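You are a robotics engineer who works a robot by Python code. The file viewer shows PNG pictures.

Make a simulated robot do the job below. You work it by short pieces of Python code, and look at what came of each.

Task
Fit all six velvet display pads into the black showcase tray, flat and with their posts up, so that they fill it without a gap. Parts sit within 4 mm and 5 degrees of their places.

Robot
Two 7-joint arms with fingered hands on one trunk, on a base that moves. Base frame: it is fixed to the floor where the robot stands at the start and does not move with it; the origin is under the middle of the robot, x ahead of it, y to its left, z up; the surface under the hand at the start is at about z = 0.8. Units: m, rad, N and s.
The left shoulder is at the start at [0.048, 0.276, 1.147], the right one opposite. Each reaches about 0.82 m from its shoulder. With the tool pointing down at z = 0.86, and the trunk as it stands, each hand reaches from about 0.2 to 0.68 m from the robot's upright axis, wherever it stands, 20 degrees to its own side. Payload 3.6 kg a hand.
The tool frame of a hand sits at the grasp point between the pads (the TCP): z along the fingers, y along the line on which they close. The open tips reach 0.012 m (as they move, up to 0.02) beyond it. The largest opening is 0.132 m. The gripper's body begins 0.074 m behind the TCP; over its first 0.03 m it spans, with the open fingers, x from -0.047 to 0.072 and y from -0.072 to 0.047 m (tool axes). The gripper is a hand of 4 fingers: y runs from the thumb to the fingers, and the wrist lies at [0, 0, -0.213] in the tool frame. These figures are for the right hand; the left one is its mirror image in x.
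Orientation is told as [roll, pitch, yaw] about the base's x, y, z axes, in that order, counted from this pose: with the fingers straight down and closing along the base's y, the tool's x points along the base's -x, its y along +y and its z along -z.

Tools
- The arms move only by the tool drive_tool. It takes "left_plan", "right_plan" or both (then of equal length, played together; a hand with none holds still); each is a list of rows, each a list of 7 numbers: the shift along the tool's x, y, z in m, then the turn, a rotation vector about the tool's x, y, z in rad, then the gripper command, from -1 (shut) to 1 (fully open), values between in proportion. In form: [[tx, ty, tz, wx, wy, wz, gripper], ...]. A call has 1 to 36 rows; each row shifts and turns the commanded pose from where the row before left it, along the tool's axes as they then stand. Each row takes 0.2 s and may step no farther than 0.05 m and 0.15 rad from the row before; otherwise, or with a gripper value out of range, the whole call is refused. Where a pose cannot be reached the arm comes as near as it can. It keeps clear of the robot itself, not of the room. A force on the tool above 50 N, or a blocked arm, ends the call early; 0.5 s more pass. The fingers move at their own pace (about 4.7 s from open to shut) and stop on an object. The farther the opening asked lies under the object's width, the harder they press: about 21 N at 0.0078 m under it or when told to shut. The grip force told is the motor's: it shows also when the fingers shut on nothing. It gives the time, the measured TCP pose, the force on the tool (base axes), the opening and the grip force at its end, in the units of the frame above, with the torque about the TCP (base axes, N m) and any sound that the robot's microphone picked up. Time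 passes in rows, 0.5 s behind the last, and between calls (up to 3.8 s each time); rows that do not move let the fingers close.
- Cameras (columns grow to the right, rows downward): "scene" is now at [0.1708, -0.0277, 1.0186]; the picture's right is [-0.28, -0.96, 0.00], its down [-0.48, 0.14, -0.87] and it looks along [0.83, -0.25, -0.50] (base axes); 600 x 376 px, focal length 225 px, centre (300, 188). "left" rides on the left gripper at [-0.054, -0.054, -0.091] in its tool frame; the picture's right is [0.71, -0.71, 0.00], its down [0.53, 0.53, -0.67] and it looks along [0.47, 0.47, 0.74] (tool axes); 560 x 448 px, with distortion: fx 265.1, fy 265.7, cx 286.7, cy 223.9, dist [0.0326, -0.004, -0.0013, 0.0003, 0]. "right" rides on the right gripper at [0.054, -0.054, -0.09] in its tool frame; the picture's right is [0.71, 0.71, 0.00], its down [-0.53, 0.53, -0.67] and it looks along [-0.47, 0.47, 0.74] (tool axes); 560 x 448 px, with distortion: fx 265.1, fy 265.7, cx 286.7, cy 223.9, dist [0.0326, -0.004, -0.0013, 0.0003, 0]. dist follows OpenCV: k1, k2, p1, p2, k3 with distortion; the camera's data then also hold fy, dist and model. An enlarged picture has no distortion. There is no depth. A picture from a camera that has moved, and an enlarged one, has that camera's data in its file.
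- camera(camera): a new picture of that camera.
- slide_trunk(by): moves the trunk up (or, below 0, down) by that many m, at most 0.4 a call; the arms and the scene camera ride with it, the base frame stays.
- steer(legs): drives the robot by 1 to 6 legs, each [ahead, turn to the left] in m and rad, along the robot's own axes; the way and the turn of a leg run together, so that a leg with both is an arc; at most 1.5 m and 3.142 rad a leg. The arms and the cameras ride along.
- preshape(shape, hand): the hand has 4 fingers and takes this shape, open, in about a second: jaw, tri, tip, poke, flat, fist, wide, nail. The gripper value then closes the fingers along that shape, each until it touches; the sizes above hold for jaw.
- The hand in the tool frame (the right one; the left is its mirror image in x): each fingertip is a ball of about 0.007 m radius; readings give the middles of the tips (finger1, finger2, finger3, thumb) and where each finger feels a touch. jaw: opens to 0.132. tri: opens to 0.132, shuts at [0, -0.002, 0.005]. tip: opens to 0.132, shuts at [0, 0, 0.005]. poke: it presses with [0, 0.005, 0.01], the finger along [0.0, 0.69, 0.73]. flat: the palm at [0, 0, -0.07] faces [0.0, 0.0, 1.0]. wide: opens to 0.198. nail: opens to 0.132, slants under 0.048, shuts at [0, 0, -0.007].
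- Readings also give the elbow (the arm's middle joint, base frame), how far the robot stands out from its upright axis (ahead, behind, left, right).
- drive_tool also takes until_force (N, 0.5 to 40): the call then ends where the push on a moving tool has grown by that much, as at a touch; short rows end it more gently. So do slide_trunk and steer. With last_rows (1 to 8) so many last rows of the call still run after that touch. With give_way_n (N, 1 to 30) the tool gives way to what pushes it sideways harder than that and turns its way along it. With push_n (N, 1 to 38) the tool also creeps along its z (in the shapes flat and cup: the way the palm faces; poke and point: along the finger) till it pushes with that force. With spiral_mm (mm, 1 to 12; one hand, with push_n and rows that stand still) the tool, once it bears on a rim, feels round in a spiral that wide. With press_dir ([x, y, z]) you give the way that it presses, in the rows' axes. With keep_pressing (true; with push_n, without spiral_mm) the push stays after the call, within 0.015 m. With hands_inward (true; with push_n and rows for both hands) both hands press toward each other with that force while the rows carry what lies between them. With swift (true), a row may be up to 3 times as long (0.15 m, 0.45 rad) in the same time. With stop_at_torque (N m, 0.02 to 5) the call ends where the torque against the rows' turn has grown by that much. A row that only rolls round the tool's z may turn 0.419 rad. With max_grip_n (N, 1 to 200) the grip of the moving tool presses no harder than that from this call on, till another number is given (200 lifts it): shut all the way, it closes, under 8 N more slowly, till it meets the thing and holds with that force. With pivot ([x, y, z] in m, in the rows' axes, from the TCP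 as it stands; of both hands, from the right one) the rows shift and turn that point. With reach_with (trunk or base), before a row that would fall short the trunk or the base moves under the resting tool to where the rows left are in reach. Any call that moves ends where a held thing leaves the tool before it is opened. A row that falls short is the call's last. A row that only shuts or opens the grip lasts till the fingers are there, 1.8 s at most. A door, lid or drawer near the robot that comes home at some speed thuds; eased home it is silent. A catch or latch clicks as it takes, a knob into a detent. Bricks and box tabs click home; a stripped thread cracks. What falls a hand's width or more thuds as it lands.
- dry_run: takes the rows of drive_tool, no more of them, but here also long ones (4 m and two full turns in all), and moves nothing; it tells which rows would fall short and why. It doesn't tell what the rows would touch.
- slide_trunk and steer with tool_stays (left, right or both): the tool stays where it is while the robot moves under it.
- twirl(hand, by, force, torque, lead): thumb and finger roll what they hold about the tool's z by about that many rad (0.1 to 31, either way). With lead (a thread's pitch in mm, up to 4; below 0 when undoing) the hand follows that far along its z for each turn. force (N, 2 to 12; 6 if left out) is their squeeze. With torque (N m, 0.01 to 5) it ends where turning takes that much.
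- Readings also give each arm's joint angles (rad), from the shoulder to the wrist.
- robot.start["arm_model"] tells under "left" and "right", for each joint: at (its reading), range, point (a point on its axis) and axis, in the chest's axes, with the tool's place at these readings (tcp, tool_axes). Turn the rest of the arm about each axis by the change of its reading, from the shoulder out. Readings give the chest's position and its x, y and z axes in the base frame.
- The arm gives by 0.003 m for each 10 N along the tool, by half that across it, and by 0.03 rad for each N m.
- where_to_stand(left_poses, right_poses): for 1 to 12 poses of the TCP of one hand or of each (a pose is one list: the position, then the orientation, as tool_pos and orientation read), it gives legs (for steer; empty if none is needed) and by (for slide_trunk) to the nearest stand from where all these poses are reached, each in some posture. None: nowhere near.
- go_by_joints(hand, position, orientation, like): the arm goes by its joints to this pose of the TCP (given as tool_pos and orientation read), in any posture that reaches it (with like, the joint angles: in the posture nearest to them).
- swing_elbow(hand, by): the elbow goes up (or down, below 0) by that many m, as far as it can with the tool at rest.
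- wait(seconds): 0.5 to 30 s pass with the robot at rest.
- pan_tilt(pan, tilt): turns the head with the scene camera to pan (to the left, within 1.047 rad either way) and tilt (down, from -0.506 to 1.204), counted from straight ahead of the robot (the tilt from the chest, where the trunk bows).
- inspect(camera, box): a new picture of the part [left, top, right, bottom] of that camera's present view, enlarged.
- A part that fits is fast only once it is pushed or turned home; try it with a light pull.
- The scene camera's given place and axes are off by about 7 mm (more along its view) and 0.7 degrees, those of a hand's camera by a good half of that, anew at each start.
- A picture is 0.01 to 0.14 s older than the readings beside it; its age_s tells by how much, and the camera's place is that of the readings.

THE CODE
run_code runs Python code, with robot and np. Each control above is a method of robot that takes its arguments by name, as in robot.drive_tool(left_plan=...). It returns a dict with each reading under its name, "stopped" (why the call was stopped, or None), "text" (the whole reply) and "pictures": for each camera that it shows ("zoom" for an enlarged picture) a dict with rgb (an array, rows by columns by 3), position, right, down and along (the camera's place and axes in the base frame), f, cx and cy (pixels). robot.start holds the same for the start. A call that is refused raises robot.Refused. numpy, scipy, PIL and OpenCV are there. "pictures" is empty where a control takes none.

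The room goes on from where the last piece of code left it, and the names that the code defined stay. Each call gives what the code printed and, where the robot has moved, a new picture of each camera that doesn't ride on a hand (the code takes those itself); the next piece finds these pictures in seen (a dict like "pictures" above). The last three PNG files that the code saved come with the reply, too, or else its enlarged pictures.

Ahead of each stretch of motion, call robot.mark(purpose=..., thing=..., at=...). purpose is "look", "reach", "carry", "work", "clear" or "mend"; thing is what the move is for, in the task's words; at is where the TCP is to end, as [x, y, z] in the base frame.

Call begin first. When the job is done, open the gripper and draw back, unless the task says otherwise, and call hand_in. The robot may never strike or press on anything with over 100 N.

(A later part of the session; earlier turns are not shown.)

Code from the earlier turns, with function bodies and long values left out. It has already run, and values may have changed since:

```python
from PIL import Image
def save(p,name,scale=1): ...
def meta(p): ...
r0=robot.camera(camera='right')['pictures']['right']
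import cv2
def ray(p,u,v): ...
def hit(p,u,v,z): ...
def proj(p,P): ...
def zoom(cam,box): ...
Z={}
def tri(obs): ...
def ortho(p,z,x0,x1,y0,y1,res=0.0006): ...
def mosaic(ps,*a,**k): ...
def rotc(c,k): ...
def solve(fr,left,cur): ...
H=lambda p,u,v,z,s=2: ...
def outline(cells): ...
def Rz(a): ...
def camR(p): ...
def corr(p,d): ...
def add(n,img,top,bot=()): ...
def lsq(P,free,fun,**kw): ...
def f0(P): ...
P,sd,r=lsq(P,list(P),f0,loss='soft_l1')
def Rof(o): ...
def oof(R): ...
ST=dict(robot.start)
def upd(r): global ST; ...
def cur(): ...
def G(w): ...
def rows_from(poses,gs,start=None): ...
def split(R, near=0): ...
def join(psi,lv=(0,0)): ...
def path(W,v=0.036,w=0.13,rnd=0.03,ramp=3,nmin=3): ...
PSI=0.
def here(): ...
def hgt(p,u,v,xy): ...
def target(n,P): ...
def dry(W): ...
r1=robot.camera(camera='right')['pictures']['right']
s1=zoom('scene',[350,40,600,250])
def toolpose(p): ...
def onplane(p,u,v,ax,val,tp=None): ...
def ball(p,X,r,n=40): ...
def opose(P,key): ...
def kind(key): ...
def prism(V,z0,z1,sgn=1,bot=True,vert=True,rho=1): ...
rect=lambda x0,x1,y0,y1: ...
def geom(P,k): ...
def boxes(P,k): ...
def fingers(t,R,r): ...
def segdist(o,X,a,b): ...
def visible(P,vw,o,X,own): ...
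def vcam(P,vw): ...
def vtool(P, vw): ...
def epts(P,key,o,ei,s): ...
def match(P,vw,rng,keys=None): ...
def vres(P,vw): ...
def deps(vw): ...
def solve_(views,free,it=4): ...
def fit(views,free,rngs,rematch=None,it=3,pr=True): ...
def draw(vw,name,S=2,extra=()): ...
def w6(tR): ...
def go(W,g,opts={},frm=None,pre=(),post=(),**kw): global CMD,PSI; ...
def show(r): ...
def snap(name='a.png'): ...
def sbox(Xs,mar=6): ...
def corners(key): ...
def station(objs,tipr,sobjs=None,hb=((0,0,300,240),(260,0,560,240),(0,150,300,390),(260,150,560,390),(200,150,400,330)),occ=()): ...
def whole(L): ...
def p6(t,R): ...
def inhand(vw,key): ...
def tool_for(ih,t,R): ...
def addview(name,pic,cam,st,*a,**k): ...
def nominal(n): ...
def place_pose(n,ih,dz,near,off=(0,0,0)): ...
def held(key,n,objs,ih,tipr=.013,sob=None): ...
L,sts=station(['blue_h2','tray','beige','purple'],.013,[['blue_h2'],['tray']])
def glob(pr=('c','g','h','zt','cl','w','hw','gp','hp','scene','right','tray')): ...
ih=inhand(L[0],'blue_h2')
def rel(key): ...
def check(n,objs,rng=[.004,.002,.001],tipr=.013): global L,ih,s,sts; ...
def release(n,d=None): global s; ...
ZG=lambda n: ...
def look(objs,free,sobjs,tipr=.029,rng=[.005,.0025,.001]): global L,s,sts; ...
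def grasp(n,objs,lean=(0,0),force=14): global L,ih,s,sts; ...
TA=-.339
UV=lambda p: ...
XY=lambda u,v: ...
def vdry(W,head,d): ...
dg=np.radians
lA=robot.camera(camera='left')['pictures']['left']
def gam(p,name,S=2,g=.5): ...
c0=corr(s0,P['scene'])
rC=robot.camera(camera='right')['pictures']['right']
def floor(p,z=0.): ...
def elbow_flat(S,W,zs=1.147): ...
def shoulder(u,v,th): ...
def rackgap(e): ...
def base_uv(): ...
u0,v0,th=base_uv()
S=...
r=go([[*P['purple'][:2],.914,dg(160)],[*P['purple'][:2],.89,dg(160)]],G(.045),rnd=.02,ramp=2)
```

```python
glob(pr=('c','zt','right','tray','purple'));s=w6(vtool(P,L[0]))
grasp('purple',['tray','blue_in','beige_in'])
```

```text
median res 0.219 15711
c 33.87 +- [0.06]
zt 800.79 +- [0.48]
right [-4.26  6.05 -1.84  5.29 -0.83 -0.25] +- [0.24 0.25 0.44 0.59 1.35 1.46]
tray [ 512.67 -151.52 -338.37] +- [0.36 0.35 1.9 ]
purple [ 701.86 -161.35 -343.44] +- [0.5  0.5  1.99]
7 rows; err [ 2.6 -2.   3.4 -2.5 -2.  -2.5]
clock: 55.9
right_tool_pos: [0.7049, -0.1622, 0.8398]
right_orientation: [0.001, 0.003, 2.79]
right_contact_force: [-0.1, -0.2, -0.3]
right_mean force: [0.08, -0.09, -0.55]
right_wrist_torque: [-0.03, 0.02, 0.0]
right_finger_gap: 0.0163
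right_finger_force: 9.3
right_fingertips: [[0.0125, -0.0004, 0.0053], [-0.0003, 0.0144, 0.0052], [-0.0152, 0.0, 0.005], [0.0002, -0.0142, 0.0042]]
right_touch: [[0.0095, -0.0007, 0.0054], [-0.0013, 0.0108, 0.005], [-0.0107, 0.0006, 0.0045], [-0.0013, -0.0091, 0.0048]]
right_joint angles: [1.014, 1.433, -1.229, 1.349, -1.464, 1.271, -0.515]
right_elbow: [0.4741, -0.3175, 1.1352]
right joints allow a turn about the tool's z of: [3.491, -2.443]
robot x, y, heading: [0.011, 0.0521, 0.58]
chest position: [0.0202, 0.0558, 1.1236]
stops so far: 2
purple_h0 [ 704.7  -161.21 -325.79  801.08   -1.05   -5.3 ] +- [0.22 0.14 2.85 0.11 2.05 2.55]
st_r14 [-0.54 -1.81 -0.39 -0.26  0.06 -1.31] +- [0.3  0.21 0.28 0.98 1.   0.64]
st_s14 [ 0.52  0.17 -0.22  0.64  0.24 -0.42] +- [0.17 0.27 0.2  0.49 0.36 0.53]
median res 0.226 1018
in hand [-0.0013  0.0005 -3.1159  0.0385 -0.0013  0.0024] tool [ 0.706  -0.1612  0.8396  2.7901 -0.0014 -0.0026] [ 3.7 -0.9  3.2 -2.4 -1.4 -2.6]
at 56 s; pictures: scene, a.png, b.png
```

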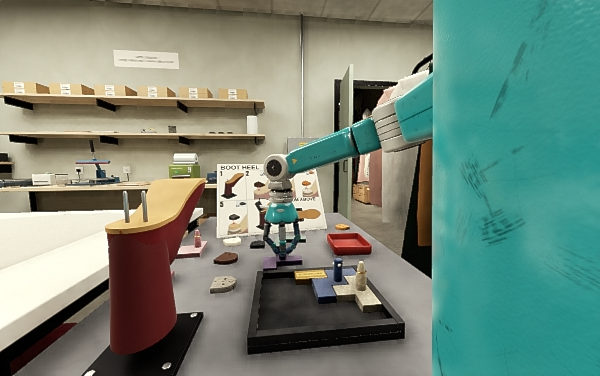

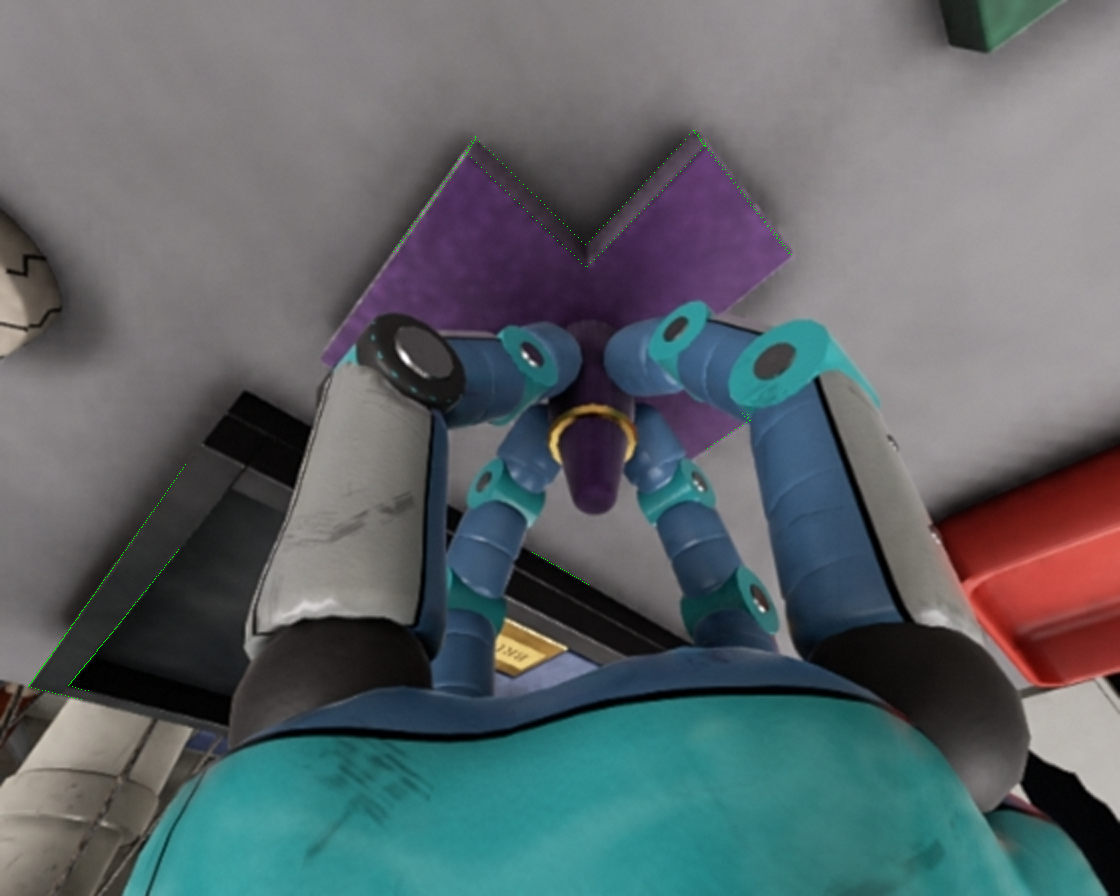

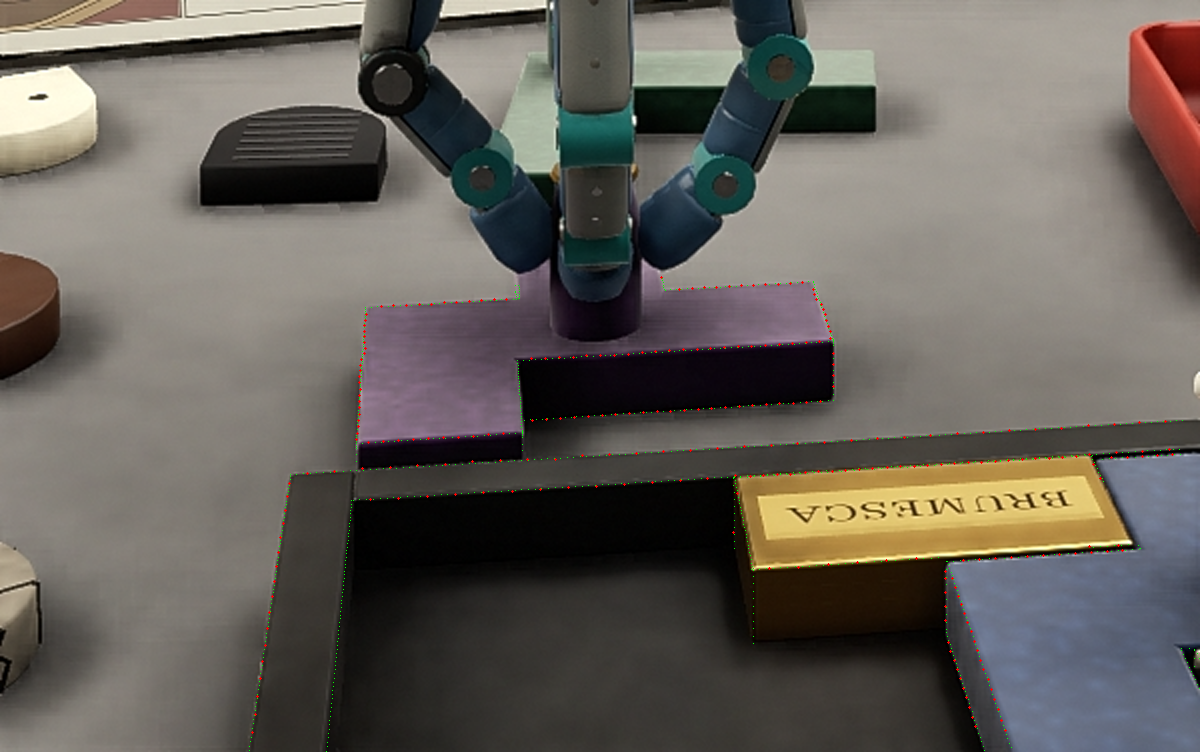

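```python
off=np.array([0,.0003,0])
hv=place_pose('purple',ih,P['hw']+.003,1.2,off);hv[4:]=0;print(hv)
robot.mark(purpose='carry',thing='purple velvet display pad',at=list(map(float,place_pose('purple',ih,0,1.2)[:3])))
r=go([np.r_[s[:2],.895,s[3:]],np.r_[hv[:2],.897,hv[3:]],hv],-1,frm=s,rnd=[.022,.02],ramp=4,post=[-1])
print('elbow uv',UV(r['right_elbow']))
check('purple',['tray','blue_in','beige_in']);draw(L[-2],'b.png');draw(whole(L),'a.png')
```

```text
[ 0.5616 -0.1161  0.8678  1.2067  0.      0.    ]
19 rows; err [-1.2 -1.8 -0.7  4.3 -1.5  1.6]
clock: 60.2
right_tool_pos: [0.5604, -0.1179, 0.8671]
right_orientation: [0.001, 0.002, 1.211]
right_contact_force: [-0.3, 0.9, -0.7]
right_wrist_torque: [0.02, 0.0, 0.04]
right_finger_gap: 0.0164
right_finger_force: 13.6
right_fingertips: [[0.0125, -0.0004, 0.0053], [0.0004, 0.0135, 0.0049], [-0.0152, 0.0, 0.005], [-0.0001, -0.0129, 0.0034]]
right_touch: [[0.0092, 0.0006, 0.0045], [-0.001, 0.0115, 0.0043], [-0.011, -0.0005, 0.0051], [-0.0007, -0.0091, 0.0038]]
right_joint angles: [1.038, 1.665, -1.264, 2.056, -1.546, 1.213, 1.578]
right_elbow: [0.439, -0.3606, 1.1822]
right joints allow a turn about the tool's z of: [1.396, -4.538]
robot x, y, heading: [0.011, 0.0521, 0.58]
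chest position: [0.0213, 0.0564, 1.1224]
stops so far: 2
elbow uv [ 0.5339 -0.1941]
purple_h7 [  560.24  -116.72 -1903.41   828.12   -19.5    -15.34] +- [0.09 0.07 1.52 0.07 1.88 1.58]
st_r15 [ 0.36  0.77  0.69 -0.05 -0.72  0.4 ] +- [0.15 0.16 0.15 0.9  0.9  0.81]
st_s15 [ 0.69  0.24 -0.25  0.71  0.41 -0.61] +- [0.18 0.28 0.2  0.53 0.41 0.55]
median res 0.233 1056
in hand [-0.0005  0.0002 -3.1137  0.0378 -0.0215  0.0128] 
tool [ 0.5602 -0.1172  0.8659  1.2102  0.0001  0.0003] vs cmd [-1.3 -1.2 -1.9  3.5  0.1  0.3] 
rel to place (u,v,yaw,z,rx,ry) [ -0.5  -2.2   5.8  15.3 -13.3 -20.9]
at 60 s; pictures: scene, b.png, a.png
```

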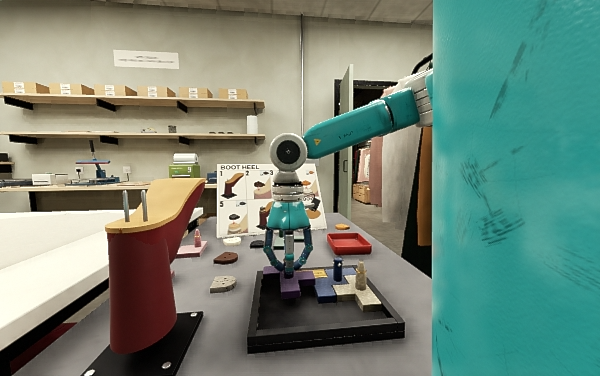

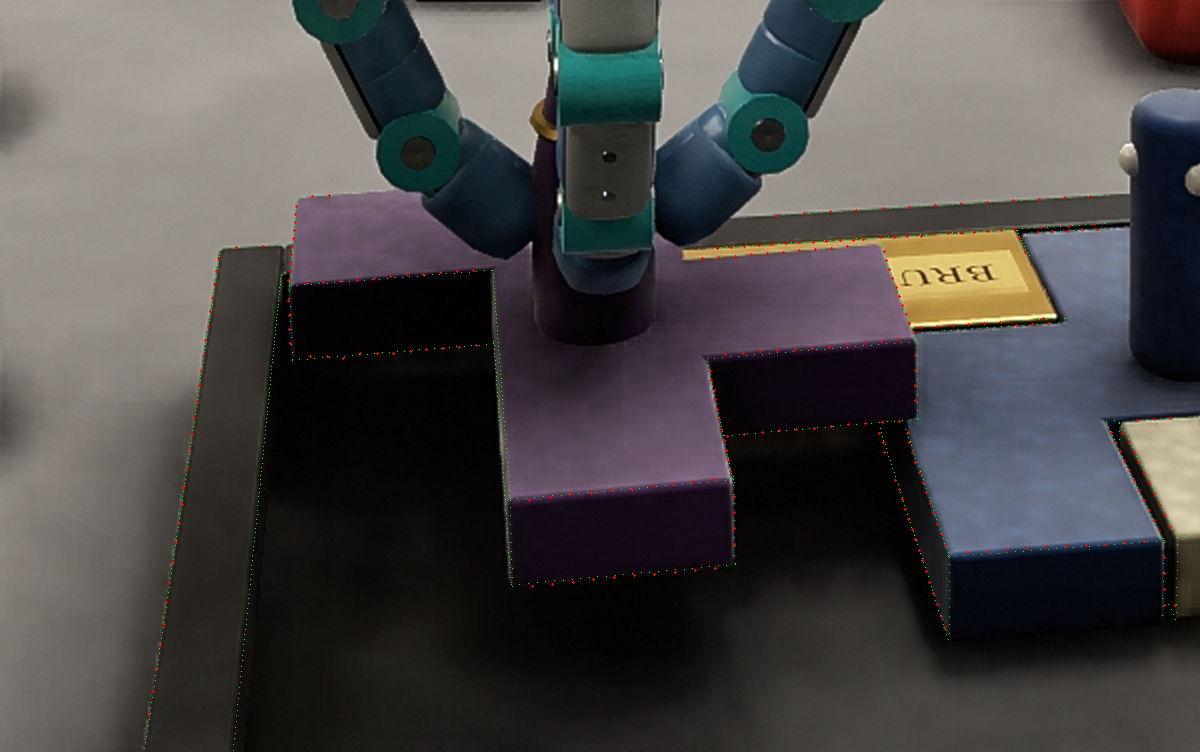

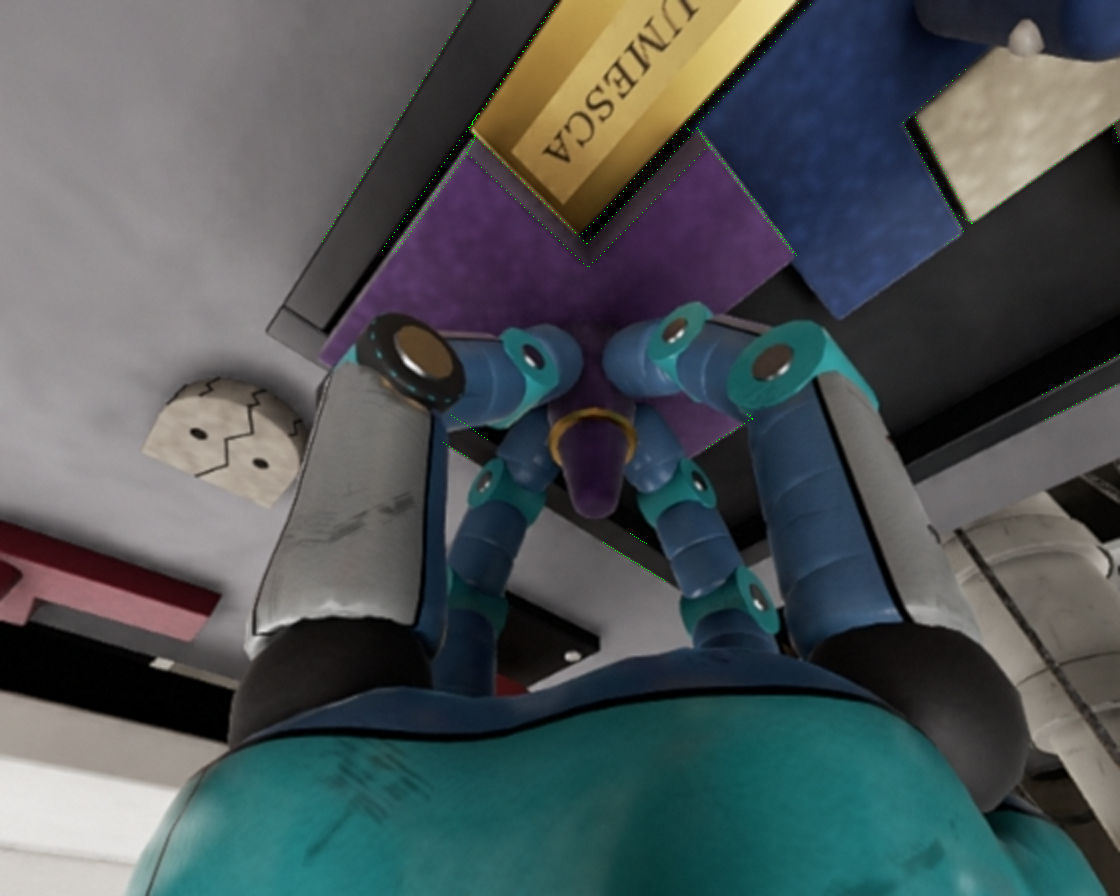

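```python
off=np.array([-.0004,.00035,0])
hv=place_pose('purple',ih,P['hw']+.0012,PSI,off)
r=go([hv],-1,frm=s,nmin=2,ramp=1,post=[-1])
check('purple',['tray','blue_in','beige_in'])
```

```text
3 rows; err [-0.8  1.3  0.4 -4.4 -1.9 -8.5]
clock: 61.3
right_tool_pos: [0.561, -0.1143, 0.8657]
right_orientation: [0.013, -0.014, 1.2]
right_contact_force: [0.0, 0.3, -0.7]
right_wrist_torque: [0.0, 0.01, -0.01]
right_finger_gap: 0.0158
right_finger_force: 13.5
right_fingertips: [[0.0125, -0.0004, 0.0053], [0.0004, 0.0135, 0.0049], [-0.0152, 0.0, 0.005], [-0.0001, -0.0129, 0.0034]]
right_touch: [[0.0097, -0.0005, 0.005], [-0.0004, 0.0105, 0.0048], [-0.0113, 0.0003, 0.0056], [-0.001, -0.0094, 0.0045]]
right_joint angles: [1.033, 1.667, -1.26, 2.047, -1.529, 1.199, 1.569]
right_elbow: [0.4362, -0.3615, 1.1786]
right joints allow a turn about the tool's z of: [1.396, -4.538]
robot x, y, heading: [0.011, 0.0521, 0.58]
chest position: [0.0214, 0.0564, 1.1224]
stops so far: 2
purple_h8 [  560.91  -114.12 -1914.17   827.71    -1.38    -1.84] +- [0.09 0.07 1.43 0.07 1.81 1.5 ]
st_r16 [-0.13 -0.1   0.83 -0.1  -0.73  0.31] +- [0.15 0.15 0.14 0.92 0.88 0.78]
st_s16 [ 0.58  0.18 -0.24  0.84  0.41 -0.47] +- [0.18 0.28 0.2  0.53 0.41 0.55]
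median res 0.23 1052
in hand [-0.0005  0.0003 -3.1155  0.0378 -0.0166  0.016 ] 
tool [ 0.5613 -0.1154  0.8655  1.2014  0.0195  0.0078] vs cmd [-0.5  0.2  0.2 -3.1 -0.1 -7.7] 
rel to place (u,v,yaw,z,rx,ry) [-0.8  0.5 -5.  14.9 -0.7 -2.2]
at 61 s; pictures: scene, 246_zoom.png, 248_zoom.png, 250_zoom.png
```

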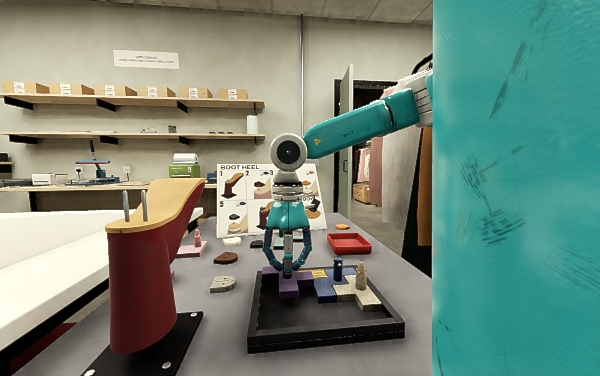

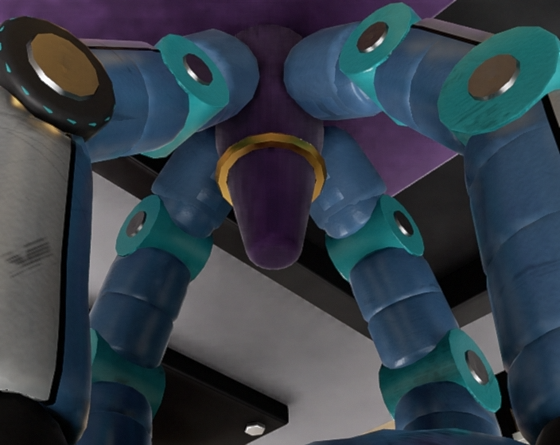

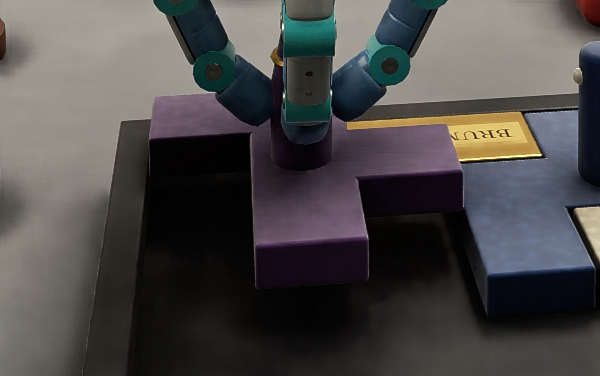

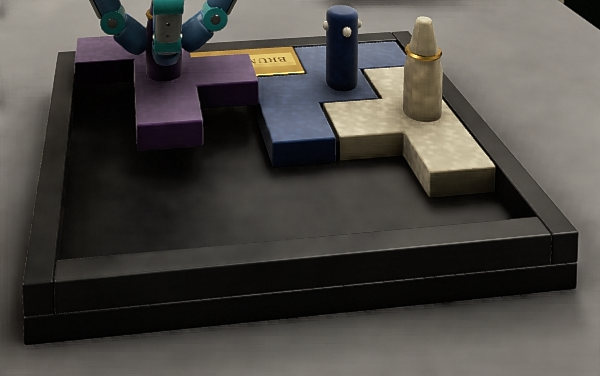

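```python
h1=place_pose('purple',ih,P['hw']-.003,PSI,np.array([-.0005,.0004,-.002]));h2=place_pose('purple',ih,-.0008,PSI,np.array([.0007,.0002,-.002]))
r=go([h1,h2],-1,frm=s,v=.004,w=.03,ramp=1,rnd=.001,opts=dict(until_force=5))
check('purple',['tray','blue_in','beige_in']);draw(L[-2],'b.png');draw(whole(L),'a.png')
cS=vcam(P,L[-1]);sF=robot.camera(camera='scene')['pictures']['scene'];cF=corr(sF,P['scene'])
zs=zoom('scene',[210,155,370,255]);save(zs,'c.png',2)
```

```text
5 rows; err [-1.2 -0.2  0.3  3.8 -1.3  5.3]
clock: 62.8
right_tool_pos: [0.5615, -0.1164, 0.8501]
right_orientation: [0.021, -0.013, 1.208]
right_contact_force: [-0.6, 0.0, 0.2]
right_wrist_torque: [-0.04, -0.03, -0.04]
right_finger_gap: 0.0161
right_finger_force: 13.8
right_fingertips: [[0.0125, -0.0004, 0.0053], [0.0004, 0.0135, 0.0049], [-0.0152, 0.0, 0.005], [-0.0001, -0.0129, 0.0034]]
right_touch: [[0.0088, 0.0005, 0.005], [-0.0012, 0.0118, 0.0052], [-0.0111, -0.0001, 0.0047], [-0.0013, -0.0088, 0.0044]]
right_joint angles: [1.009, 1.642, -1.272, 2.025, -1.546, 1.171, 1.557]
right_elbow: [0.4417, -0.3613, 1.1745]
right joints allow a turn about the tool's z of: [1.396, -4.538]
robot x, y, heading: [0.011, 0.0521, 0.58]
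chest position: [0.0213, 0.0565, 1.1224]
stops so far: 2
purple_h9 [  562.37  -114.11 -1909.18   813.07    -1.4     -1.79] +- [0.09 0.09 1.96 0.08 1.96 1.7 ]
st_r17 [ 0.62 -0.3  -0.07  0.04 -0.54 -0.27] +- [0.13 0.14 0.14 0.91 0.9  0.85]
st_s17 [ 0.6   0.18 -0.19  0.82  0.28 -0.6 ] +- [0.18 0.28 0.2  0.53 0.43 0.55]
median res 0.239 956
in hand [-0.0005  0.0003 -3.116   0.0376 -0.0222  0.0154] 
tool [ 0.5629 -0.1154  0.8506  1.2069  0.0209  0.0135] vs cmd [ 0.3  0.8  0.8  2.5 -0.   3.8] 
rel to place (u,v,yaw,z,rx,ry) [ 0.6  1.  -0.   0.3 -0.7 -2.2]
at 63 s; pictures: scene, b.png, a.png, c.png
```

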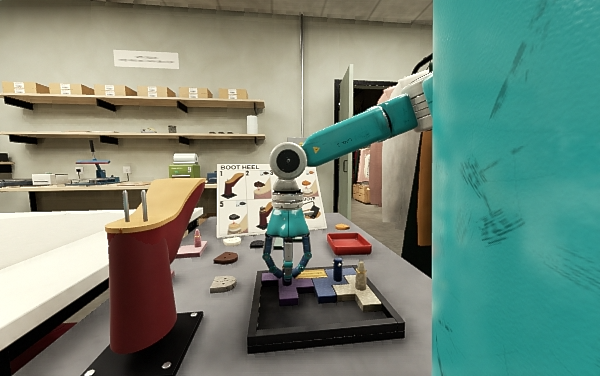

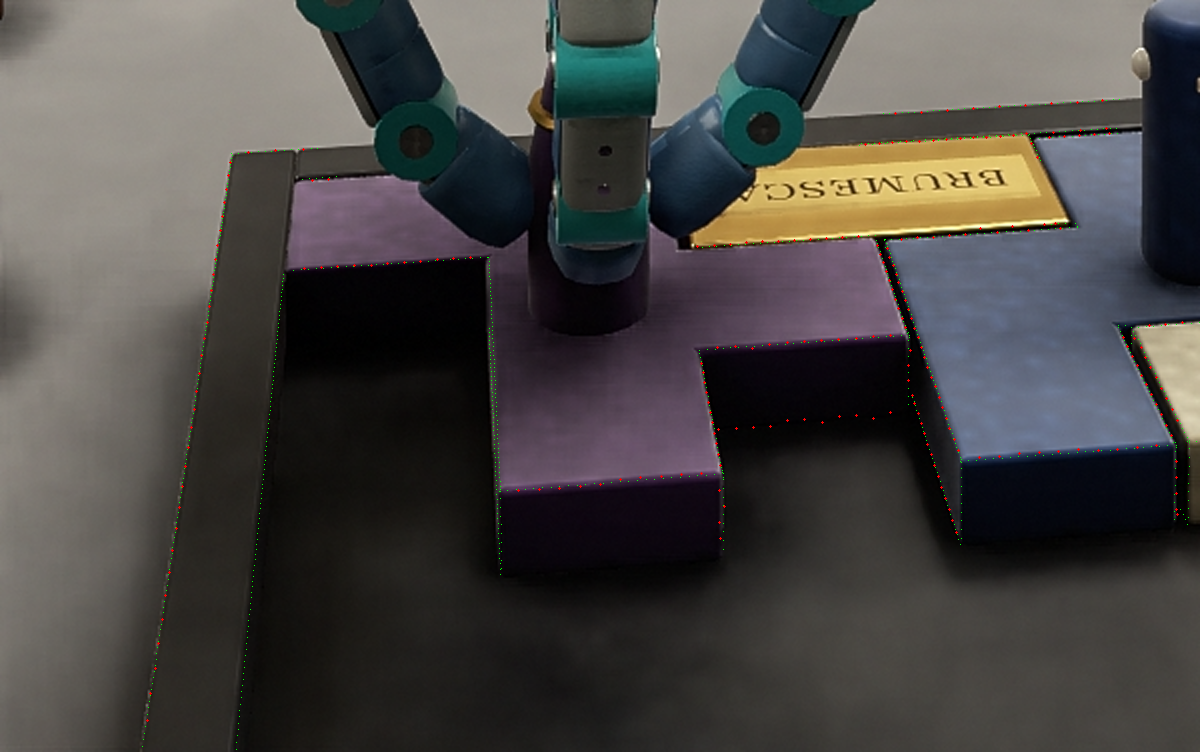

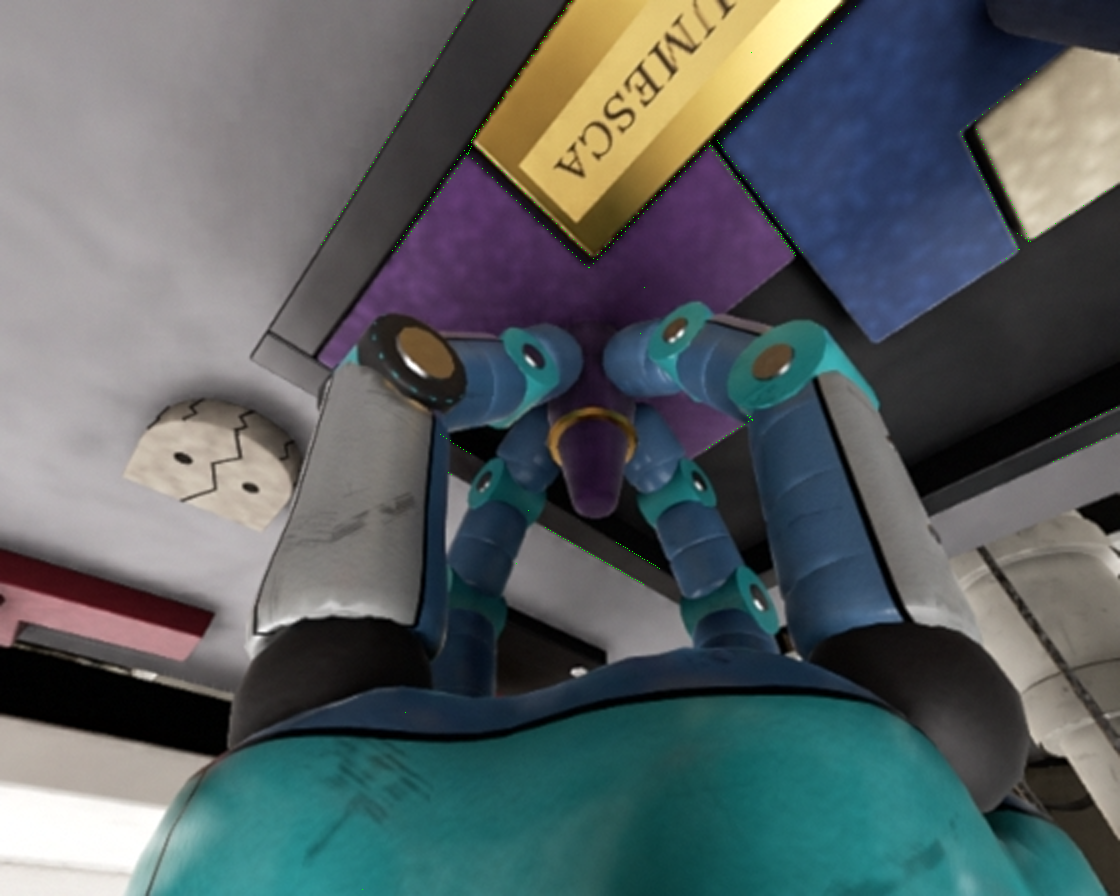

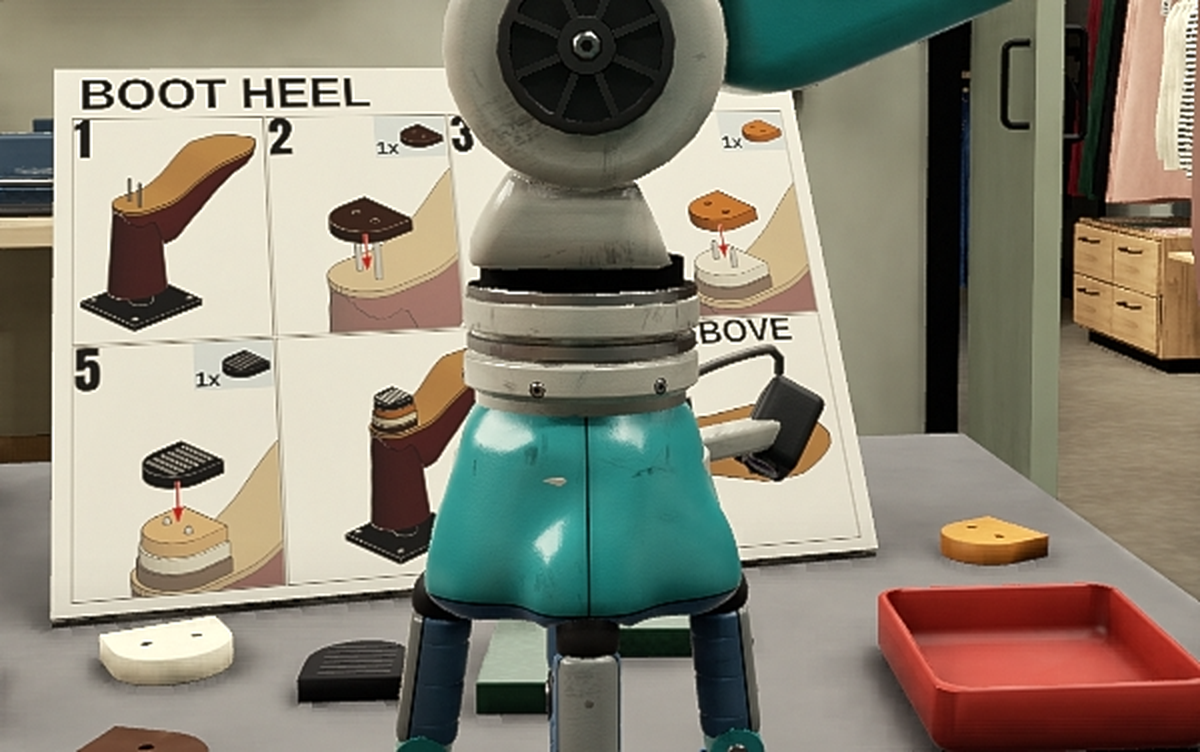

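```python
cz=corr(zs,P['scene']);cb=corr(Z['s_boot'],P['scene']);cf=corr(Z['s_far'],P['scene']);c1_=corr(s1,P['scene']);cE=corr(Z['sE_boot'],P['scene'])
U3=lambda X:np.r_[UV(X),X[2]]
print('sign bottom',U3(H(cz,51,624,P['zt'])),U3(H(cz,877,555,P['zt'])),U3(H(cf,890,203,P['zt'])))
for o in([(cz,54/2,69/2),(cb,799/2,46/2)],[(cz,51/2,617/2),(cb,816/2,351/2)],[(cz,877/2,548/2),(cf,892/2,191/2)]):
    X,e=tri(o);print(U3(X),e)
print('sign in r0',U3(H(corr(r0,P['right']),0,368,P['zt'])),U3(H(corr(r0,P['right']),183,472,P['zt'])))
for o in([(cE,526/2,207/2),(cb,274/2,67/2)],[(cE,618/2,205/2),(cb,340/2,67/2)],[(cE,504/2,397/2),(cb,284/2,223/2)],[(cE,928/2,144/2),(cb,678/2,67/2)]):
    X,e=tri(o);print('boot',U3(X),e)
save(Z['sD_boot'],'a.png',2);save(zoom('scene',[140,165,230,221]),'b.png',2)
Image.fromarray(np.asarray(s1['rgb']).astype(np.uint8)[75:150,60:160]).resize((1000,750),Image.LANCZOS).save('c.png')
```

```text
sign bottom [0.9609 0.3081 0.8008] [ 1.0215 -0.11    0.8008] [ 1.0179 -0.1084  0.8008]
[1.1127 0.3318 1.0666] [0.0005350078345799714, 0.0005350078345800036]
[0.9633 0.3088 0.8031] [0.00042945852443052664, 0.00042945852443069166]
[ 1.0168 -0.1087  0.8057] [0.0003106541791623755, 0.000310654179162355]
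sign in r0 [ 1.0194 -0.1088  0.8008] [0.9893 0.046  0.8008]
boot [0.4582 0.2918 1.0265] [0.0001475780859691961, 0.0001475780859695104]
boot [0.4581 0.2699 1.0265] [0.0003488483196484354, 0.00034884831964805804]
boot [0.4278 0.2816 0.9847] [0.0002993997928758654, 0.0002993997928759769]
boot [0.6408 0.2446 1.0321] [2.1854859271331353e-06, 2.1854859266006536e-06]
at 63 s; pictures: a.png, b.png, c.png
```

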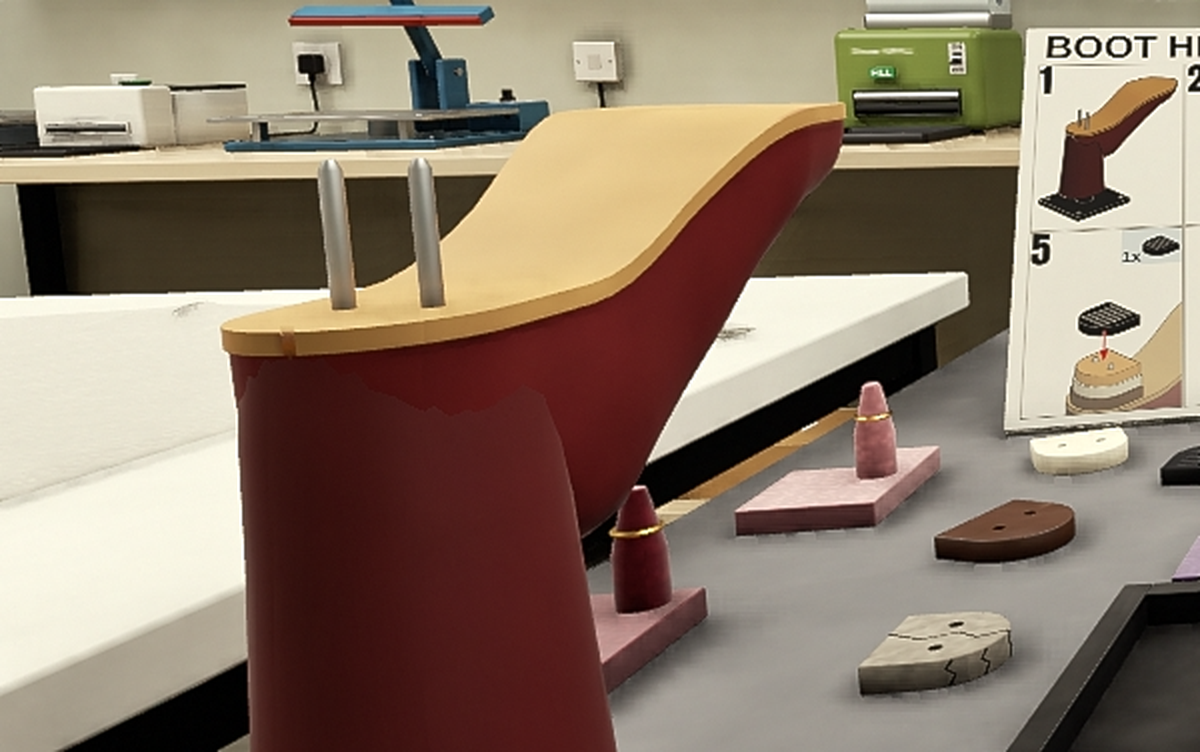

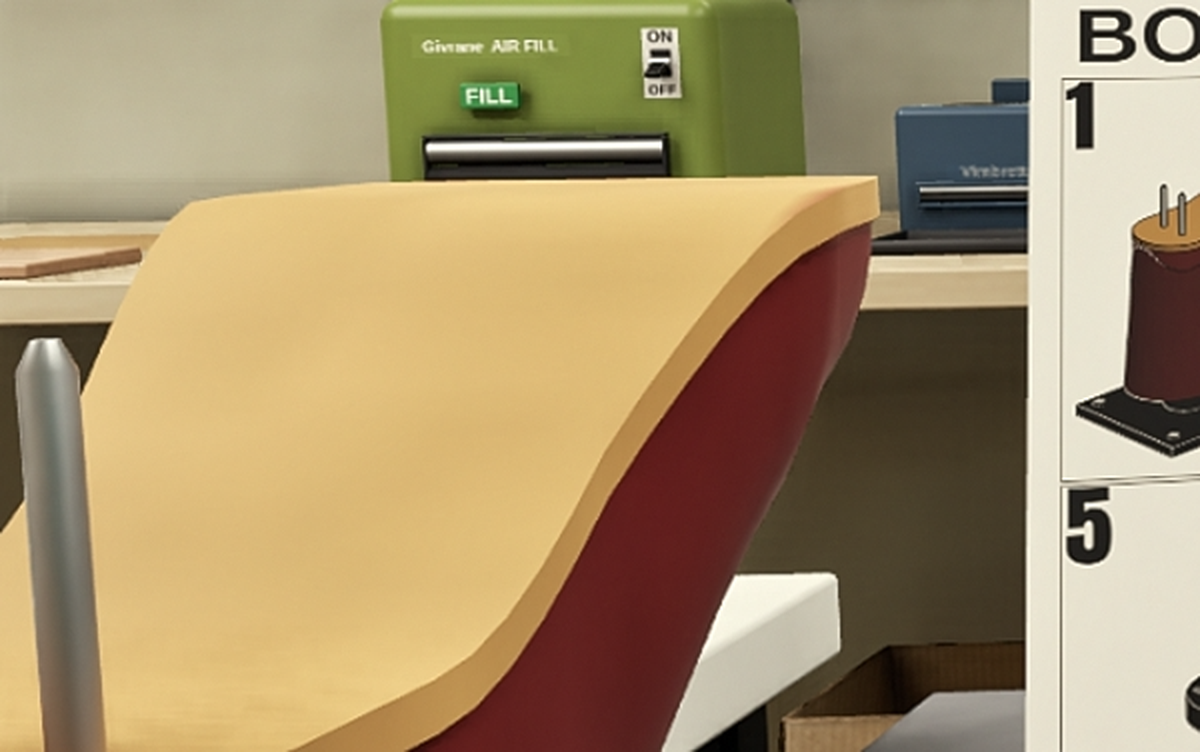

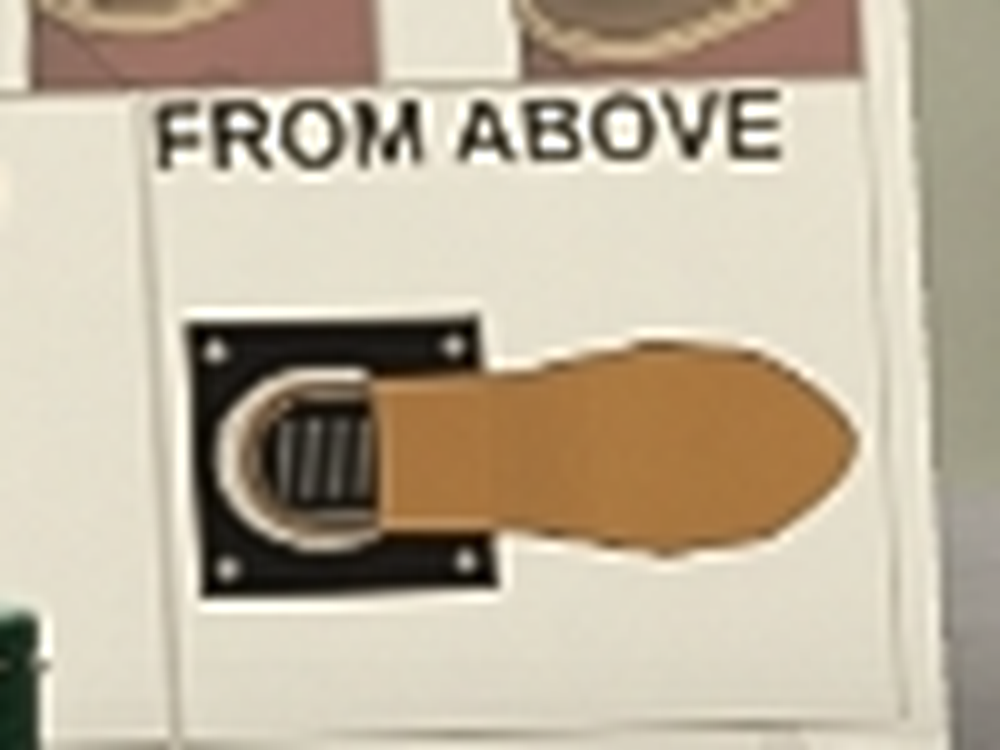

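```python
r=release('purple',[0,-.0006,-.0004])
assert r['right_finger_gap']>.035
h=ST['robot x, y, heading'][2];D=.145;dv=D*np.array([np.cos(h),np.sin(h)]);pre=P['green'][:2]-dv
print(UV(pre),dry([[*pre,.905,dg(-26)],[*pre,.838,dg(-26)]])['text'])
robot.mark(purpose='reach',thing='green velvet display pad',at=[*map(float,P['green'][:2]),ZG('green')])
r=go([np.r_[s[:2],.922,s[3:]],[*pre,.90,dg(-26)]],G(.045),frm=s,rnd=.026)
assert not r['stopped']
P['purple_in']=nominal('purple')
look(['tray','blue_in','beige_in','purple_in','green'],['purple_in','green'],[['green'],['tray']])
print('elbow uv',UV(r['right_elbow']))
draw(whole(L),'a.png');draw(L[-1],'b.png')
```

```text
released: gap 0.0457 [0.3, 0.1, -0.6] None 64.3
[ 0.809  -0.0357] every row is in reach
right fingertips at the last pose, as now bent (base frame): [[0.726, -0.291, 0.833], [0.765, -0.278, 0.833], [0.778, -0.316, 0.833], [0.74, -0.33, 0.833]]
18 rows; err [ 1.2 -1.2 -0.6  2.8 -3.2  7.1]
clock: 68.3
right_tool_pos: [0.7522, -0.3039, 0.8994]
right_orientation: [-0.006, 0.005, -0.451]
right_contact_force: [0.3, -0.5, 0.0]
right_wrist_torque: [0.0, -0.01, -0.03]
right_finger_gap: 0.0461
right_finger_force: 0.1
right_fingertips: [[0.0299, 0.0001, 0.0051], [-0.0009, 0.0294, 0.0043], [-0.0286, -0.0004, 0.005], [-0.0005, -0.0292, 0.0048]]
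right_joint angles: [1.084, 1.499, -1.3, 0.885, -1.288, 1.398, 2.203]
right_elbow: [0.4685, -0.3262, 1.1538]
right joints allow a turn about the tool's z of: [0.698, -5.236]
robot x, y, heading: [0.011, 0.0521, 0.58]
chest position: [0.0202, 0.0563, 1.1248]
stops so far: 2
purple_in [  34.53   51.71 4714.31] +- [0.14 0.1  2.47]
green [ 872.14 -222.84 -460.44] +- [0.33 0.25 1.55]
st_r18 [-0.74 -0.64  0.34 -0.68 -2.4  -0.06] +- [0.41 0.35 0.29 1.08 1.08 1.1 ]
st_s18 [ 0.49 -0.   -0.45  0.57  0.06 -0.14] +- [0.18 0.29 0.21 0.5  0.35 0.58]
median res 0.231 1138
tool [ 0.752  -0.3029  0.899  -0.4498 -0.0052  0.0032] vs cmd [ 0.9 -0.2 -1.   4.  -5.2  3.2]
blue_in [-0.6  0.7 -1.8  0.   0.   0. ]
beige_in [ 0.1 -0.1  2.2  0.   0.   0. ]
purple_in [0.7 0.9 1.9 0.  0.  0. ]
elbow uv [ 0.5503 -0.1518]
at 68 s; pictures: scene, a.png, b.png
```

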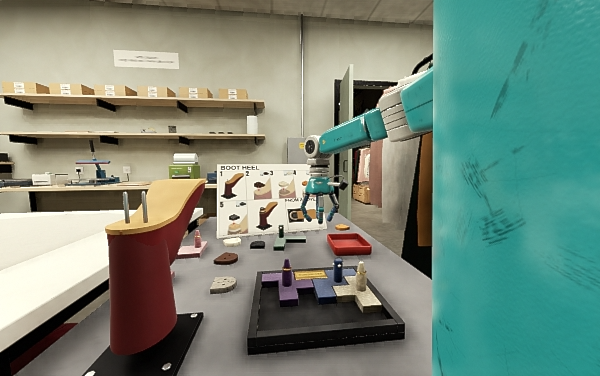

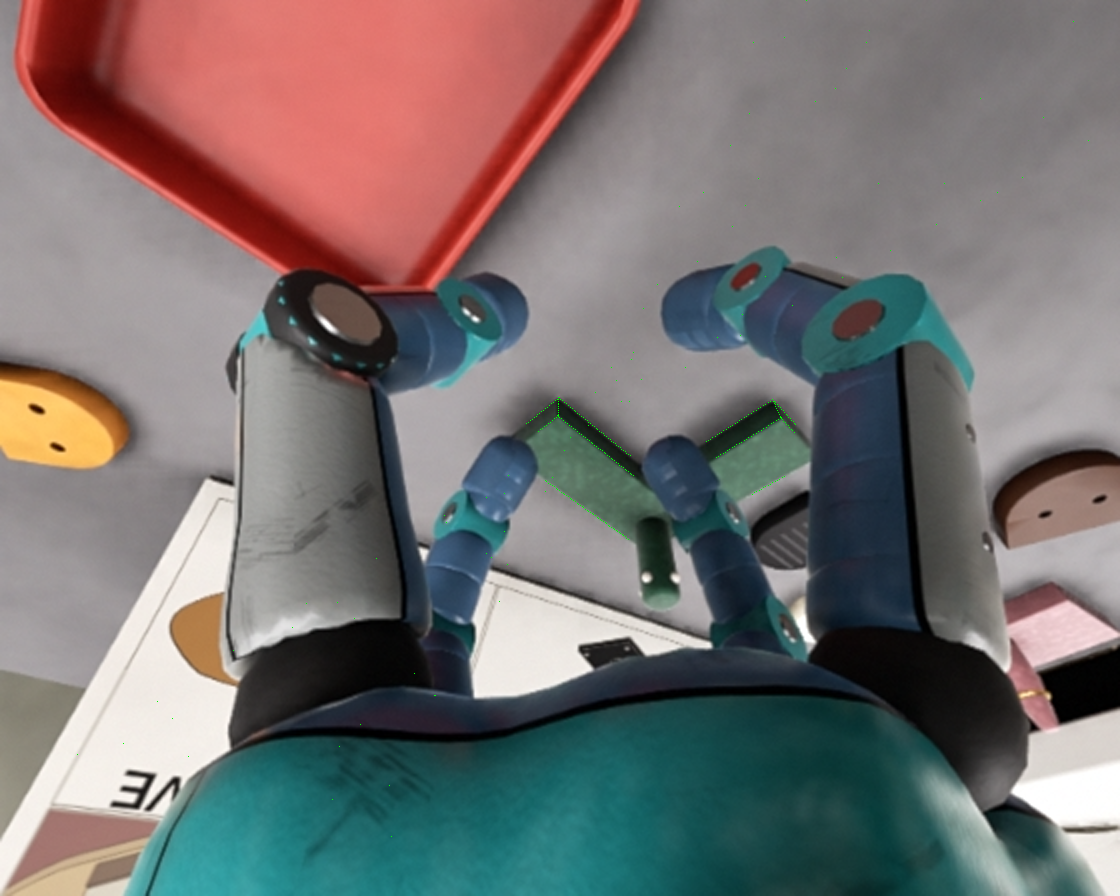

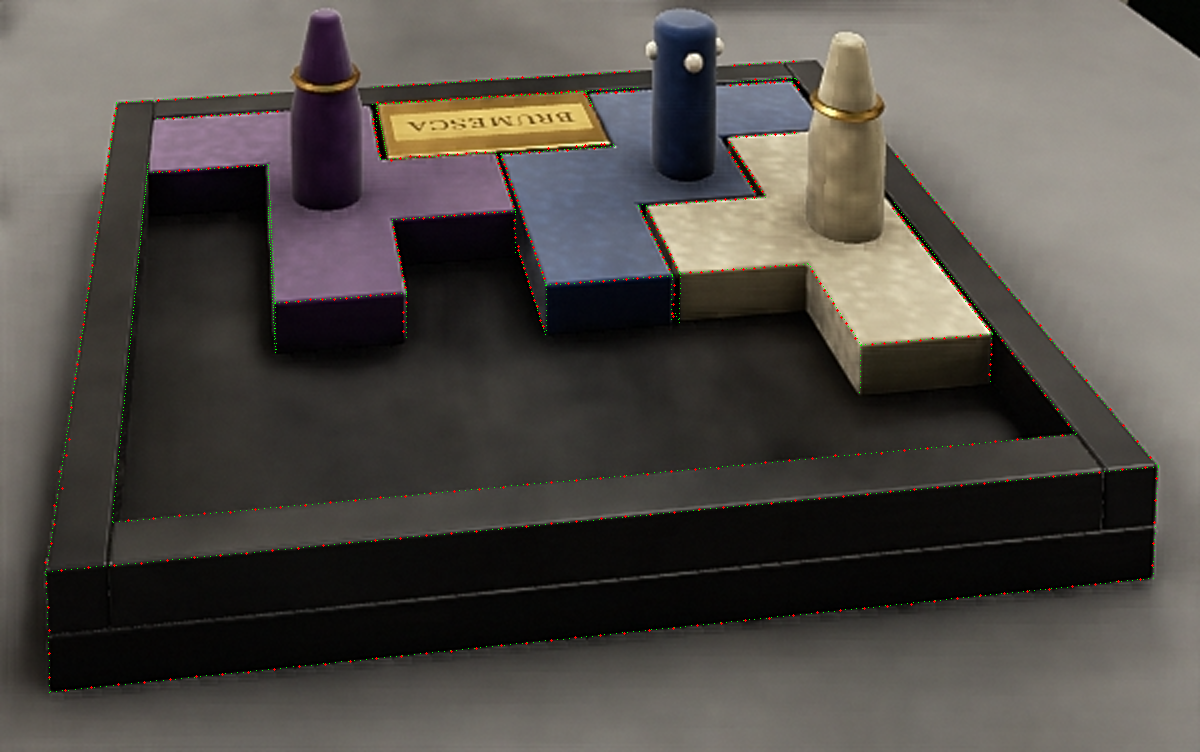

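```python
r=upd(robot.steer(legs=[[D,0]]));show(r);print('elbow uv',UV(r['right_elbow']),'base',base_uv())
CMD=np.r_[P['green'][:2],.90,PSI,0,0]
look(['tray','blue_in','beige_in','purple_in','green','pink'],['green'],[['green'],['pink'],['tray']])
glob(pr=('green','pink'));s=w6(vtool(P,L[0]));print(s)
draw(whole(L),'a.png')
```

```text
clock: 70.3
right_tool_pos: [0.8719, -0.2274, 0.8997]
right_orientation: [-0.005, -0.001, -0.452]
right_contact_force: [-0.2, 0.8, 0.1]
right_wrist_torque: [-0.03, -0.03, 0.01]
right_finger_gap: 0.0461
right_finger_force: 0.0
right_fingertips: [[0.0299, 0.0001, 0.0051], [-0.0009, 0.0294, 0.0043], [-0.0286, -0.0004, 0.005], [-0.0005, -0.0292, 0.0048]]
right_joint angles: [1.082, 1.506, -1.299, 0.897, -1.288, 1.391, 2.208]
right_elbow: [0.585, -0.2527, 1.1602]
robot x, y, heading: [0.132, 0.1277, 0.57]
chest position: [0.142, 0.1356, 1.1246]
stops so far: 2
elbow uv [ 0.6357 -0.0438] base (np.float64(0.0820216832942549), np.float64(0.16432812744499023), 0.909)
green [ 872.67 -223.33 -464.93] +- [0.36 0.29 1.36]
st_r19 [-0.28  0.89 -0.3  -0.98  0.01 -0.98] +- [0.41 0.37 0.19 0.79 1.15 1.08]
st_s19 [ 0.01  0.05 -0.78  0.47 -1.08 -0.34] +- [0.28 0.23 0.3  0.58 0.54 0.63]
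median res 0.264 848
tool [ 0.8721 -0.226   0.9004 -0.4528 -0.0053  0.001 ] vs cmd [-0.  -3.2  0.4  1.  -5.3  1. ]
blue_in [-0.6  0.7 -1.8  0.   0.   0. ]
beige_in [ 0.1 -0.1  2.2  0.   0.   0. ]
purple_in [0.7 0.9 1.9 0.  0.  0. ]
median res 0.223 21796
green [ 872.54 -223.09 -463.93] +- [0.47 0.45 1.49]
pink [ 904.19   35.45 -269.68] +- [0.6  0.53 2.6 ]
[ 0.8719 -0.2258  0.9004 -0.4521 -0.0052  0.001 ]
at 70 s; pictures: scene, a.png
```

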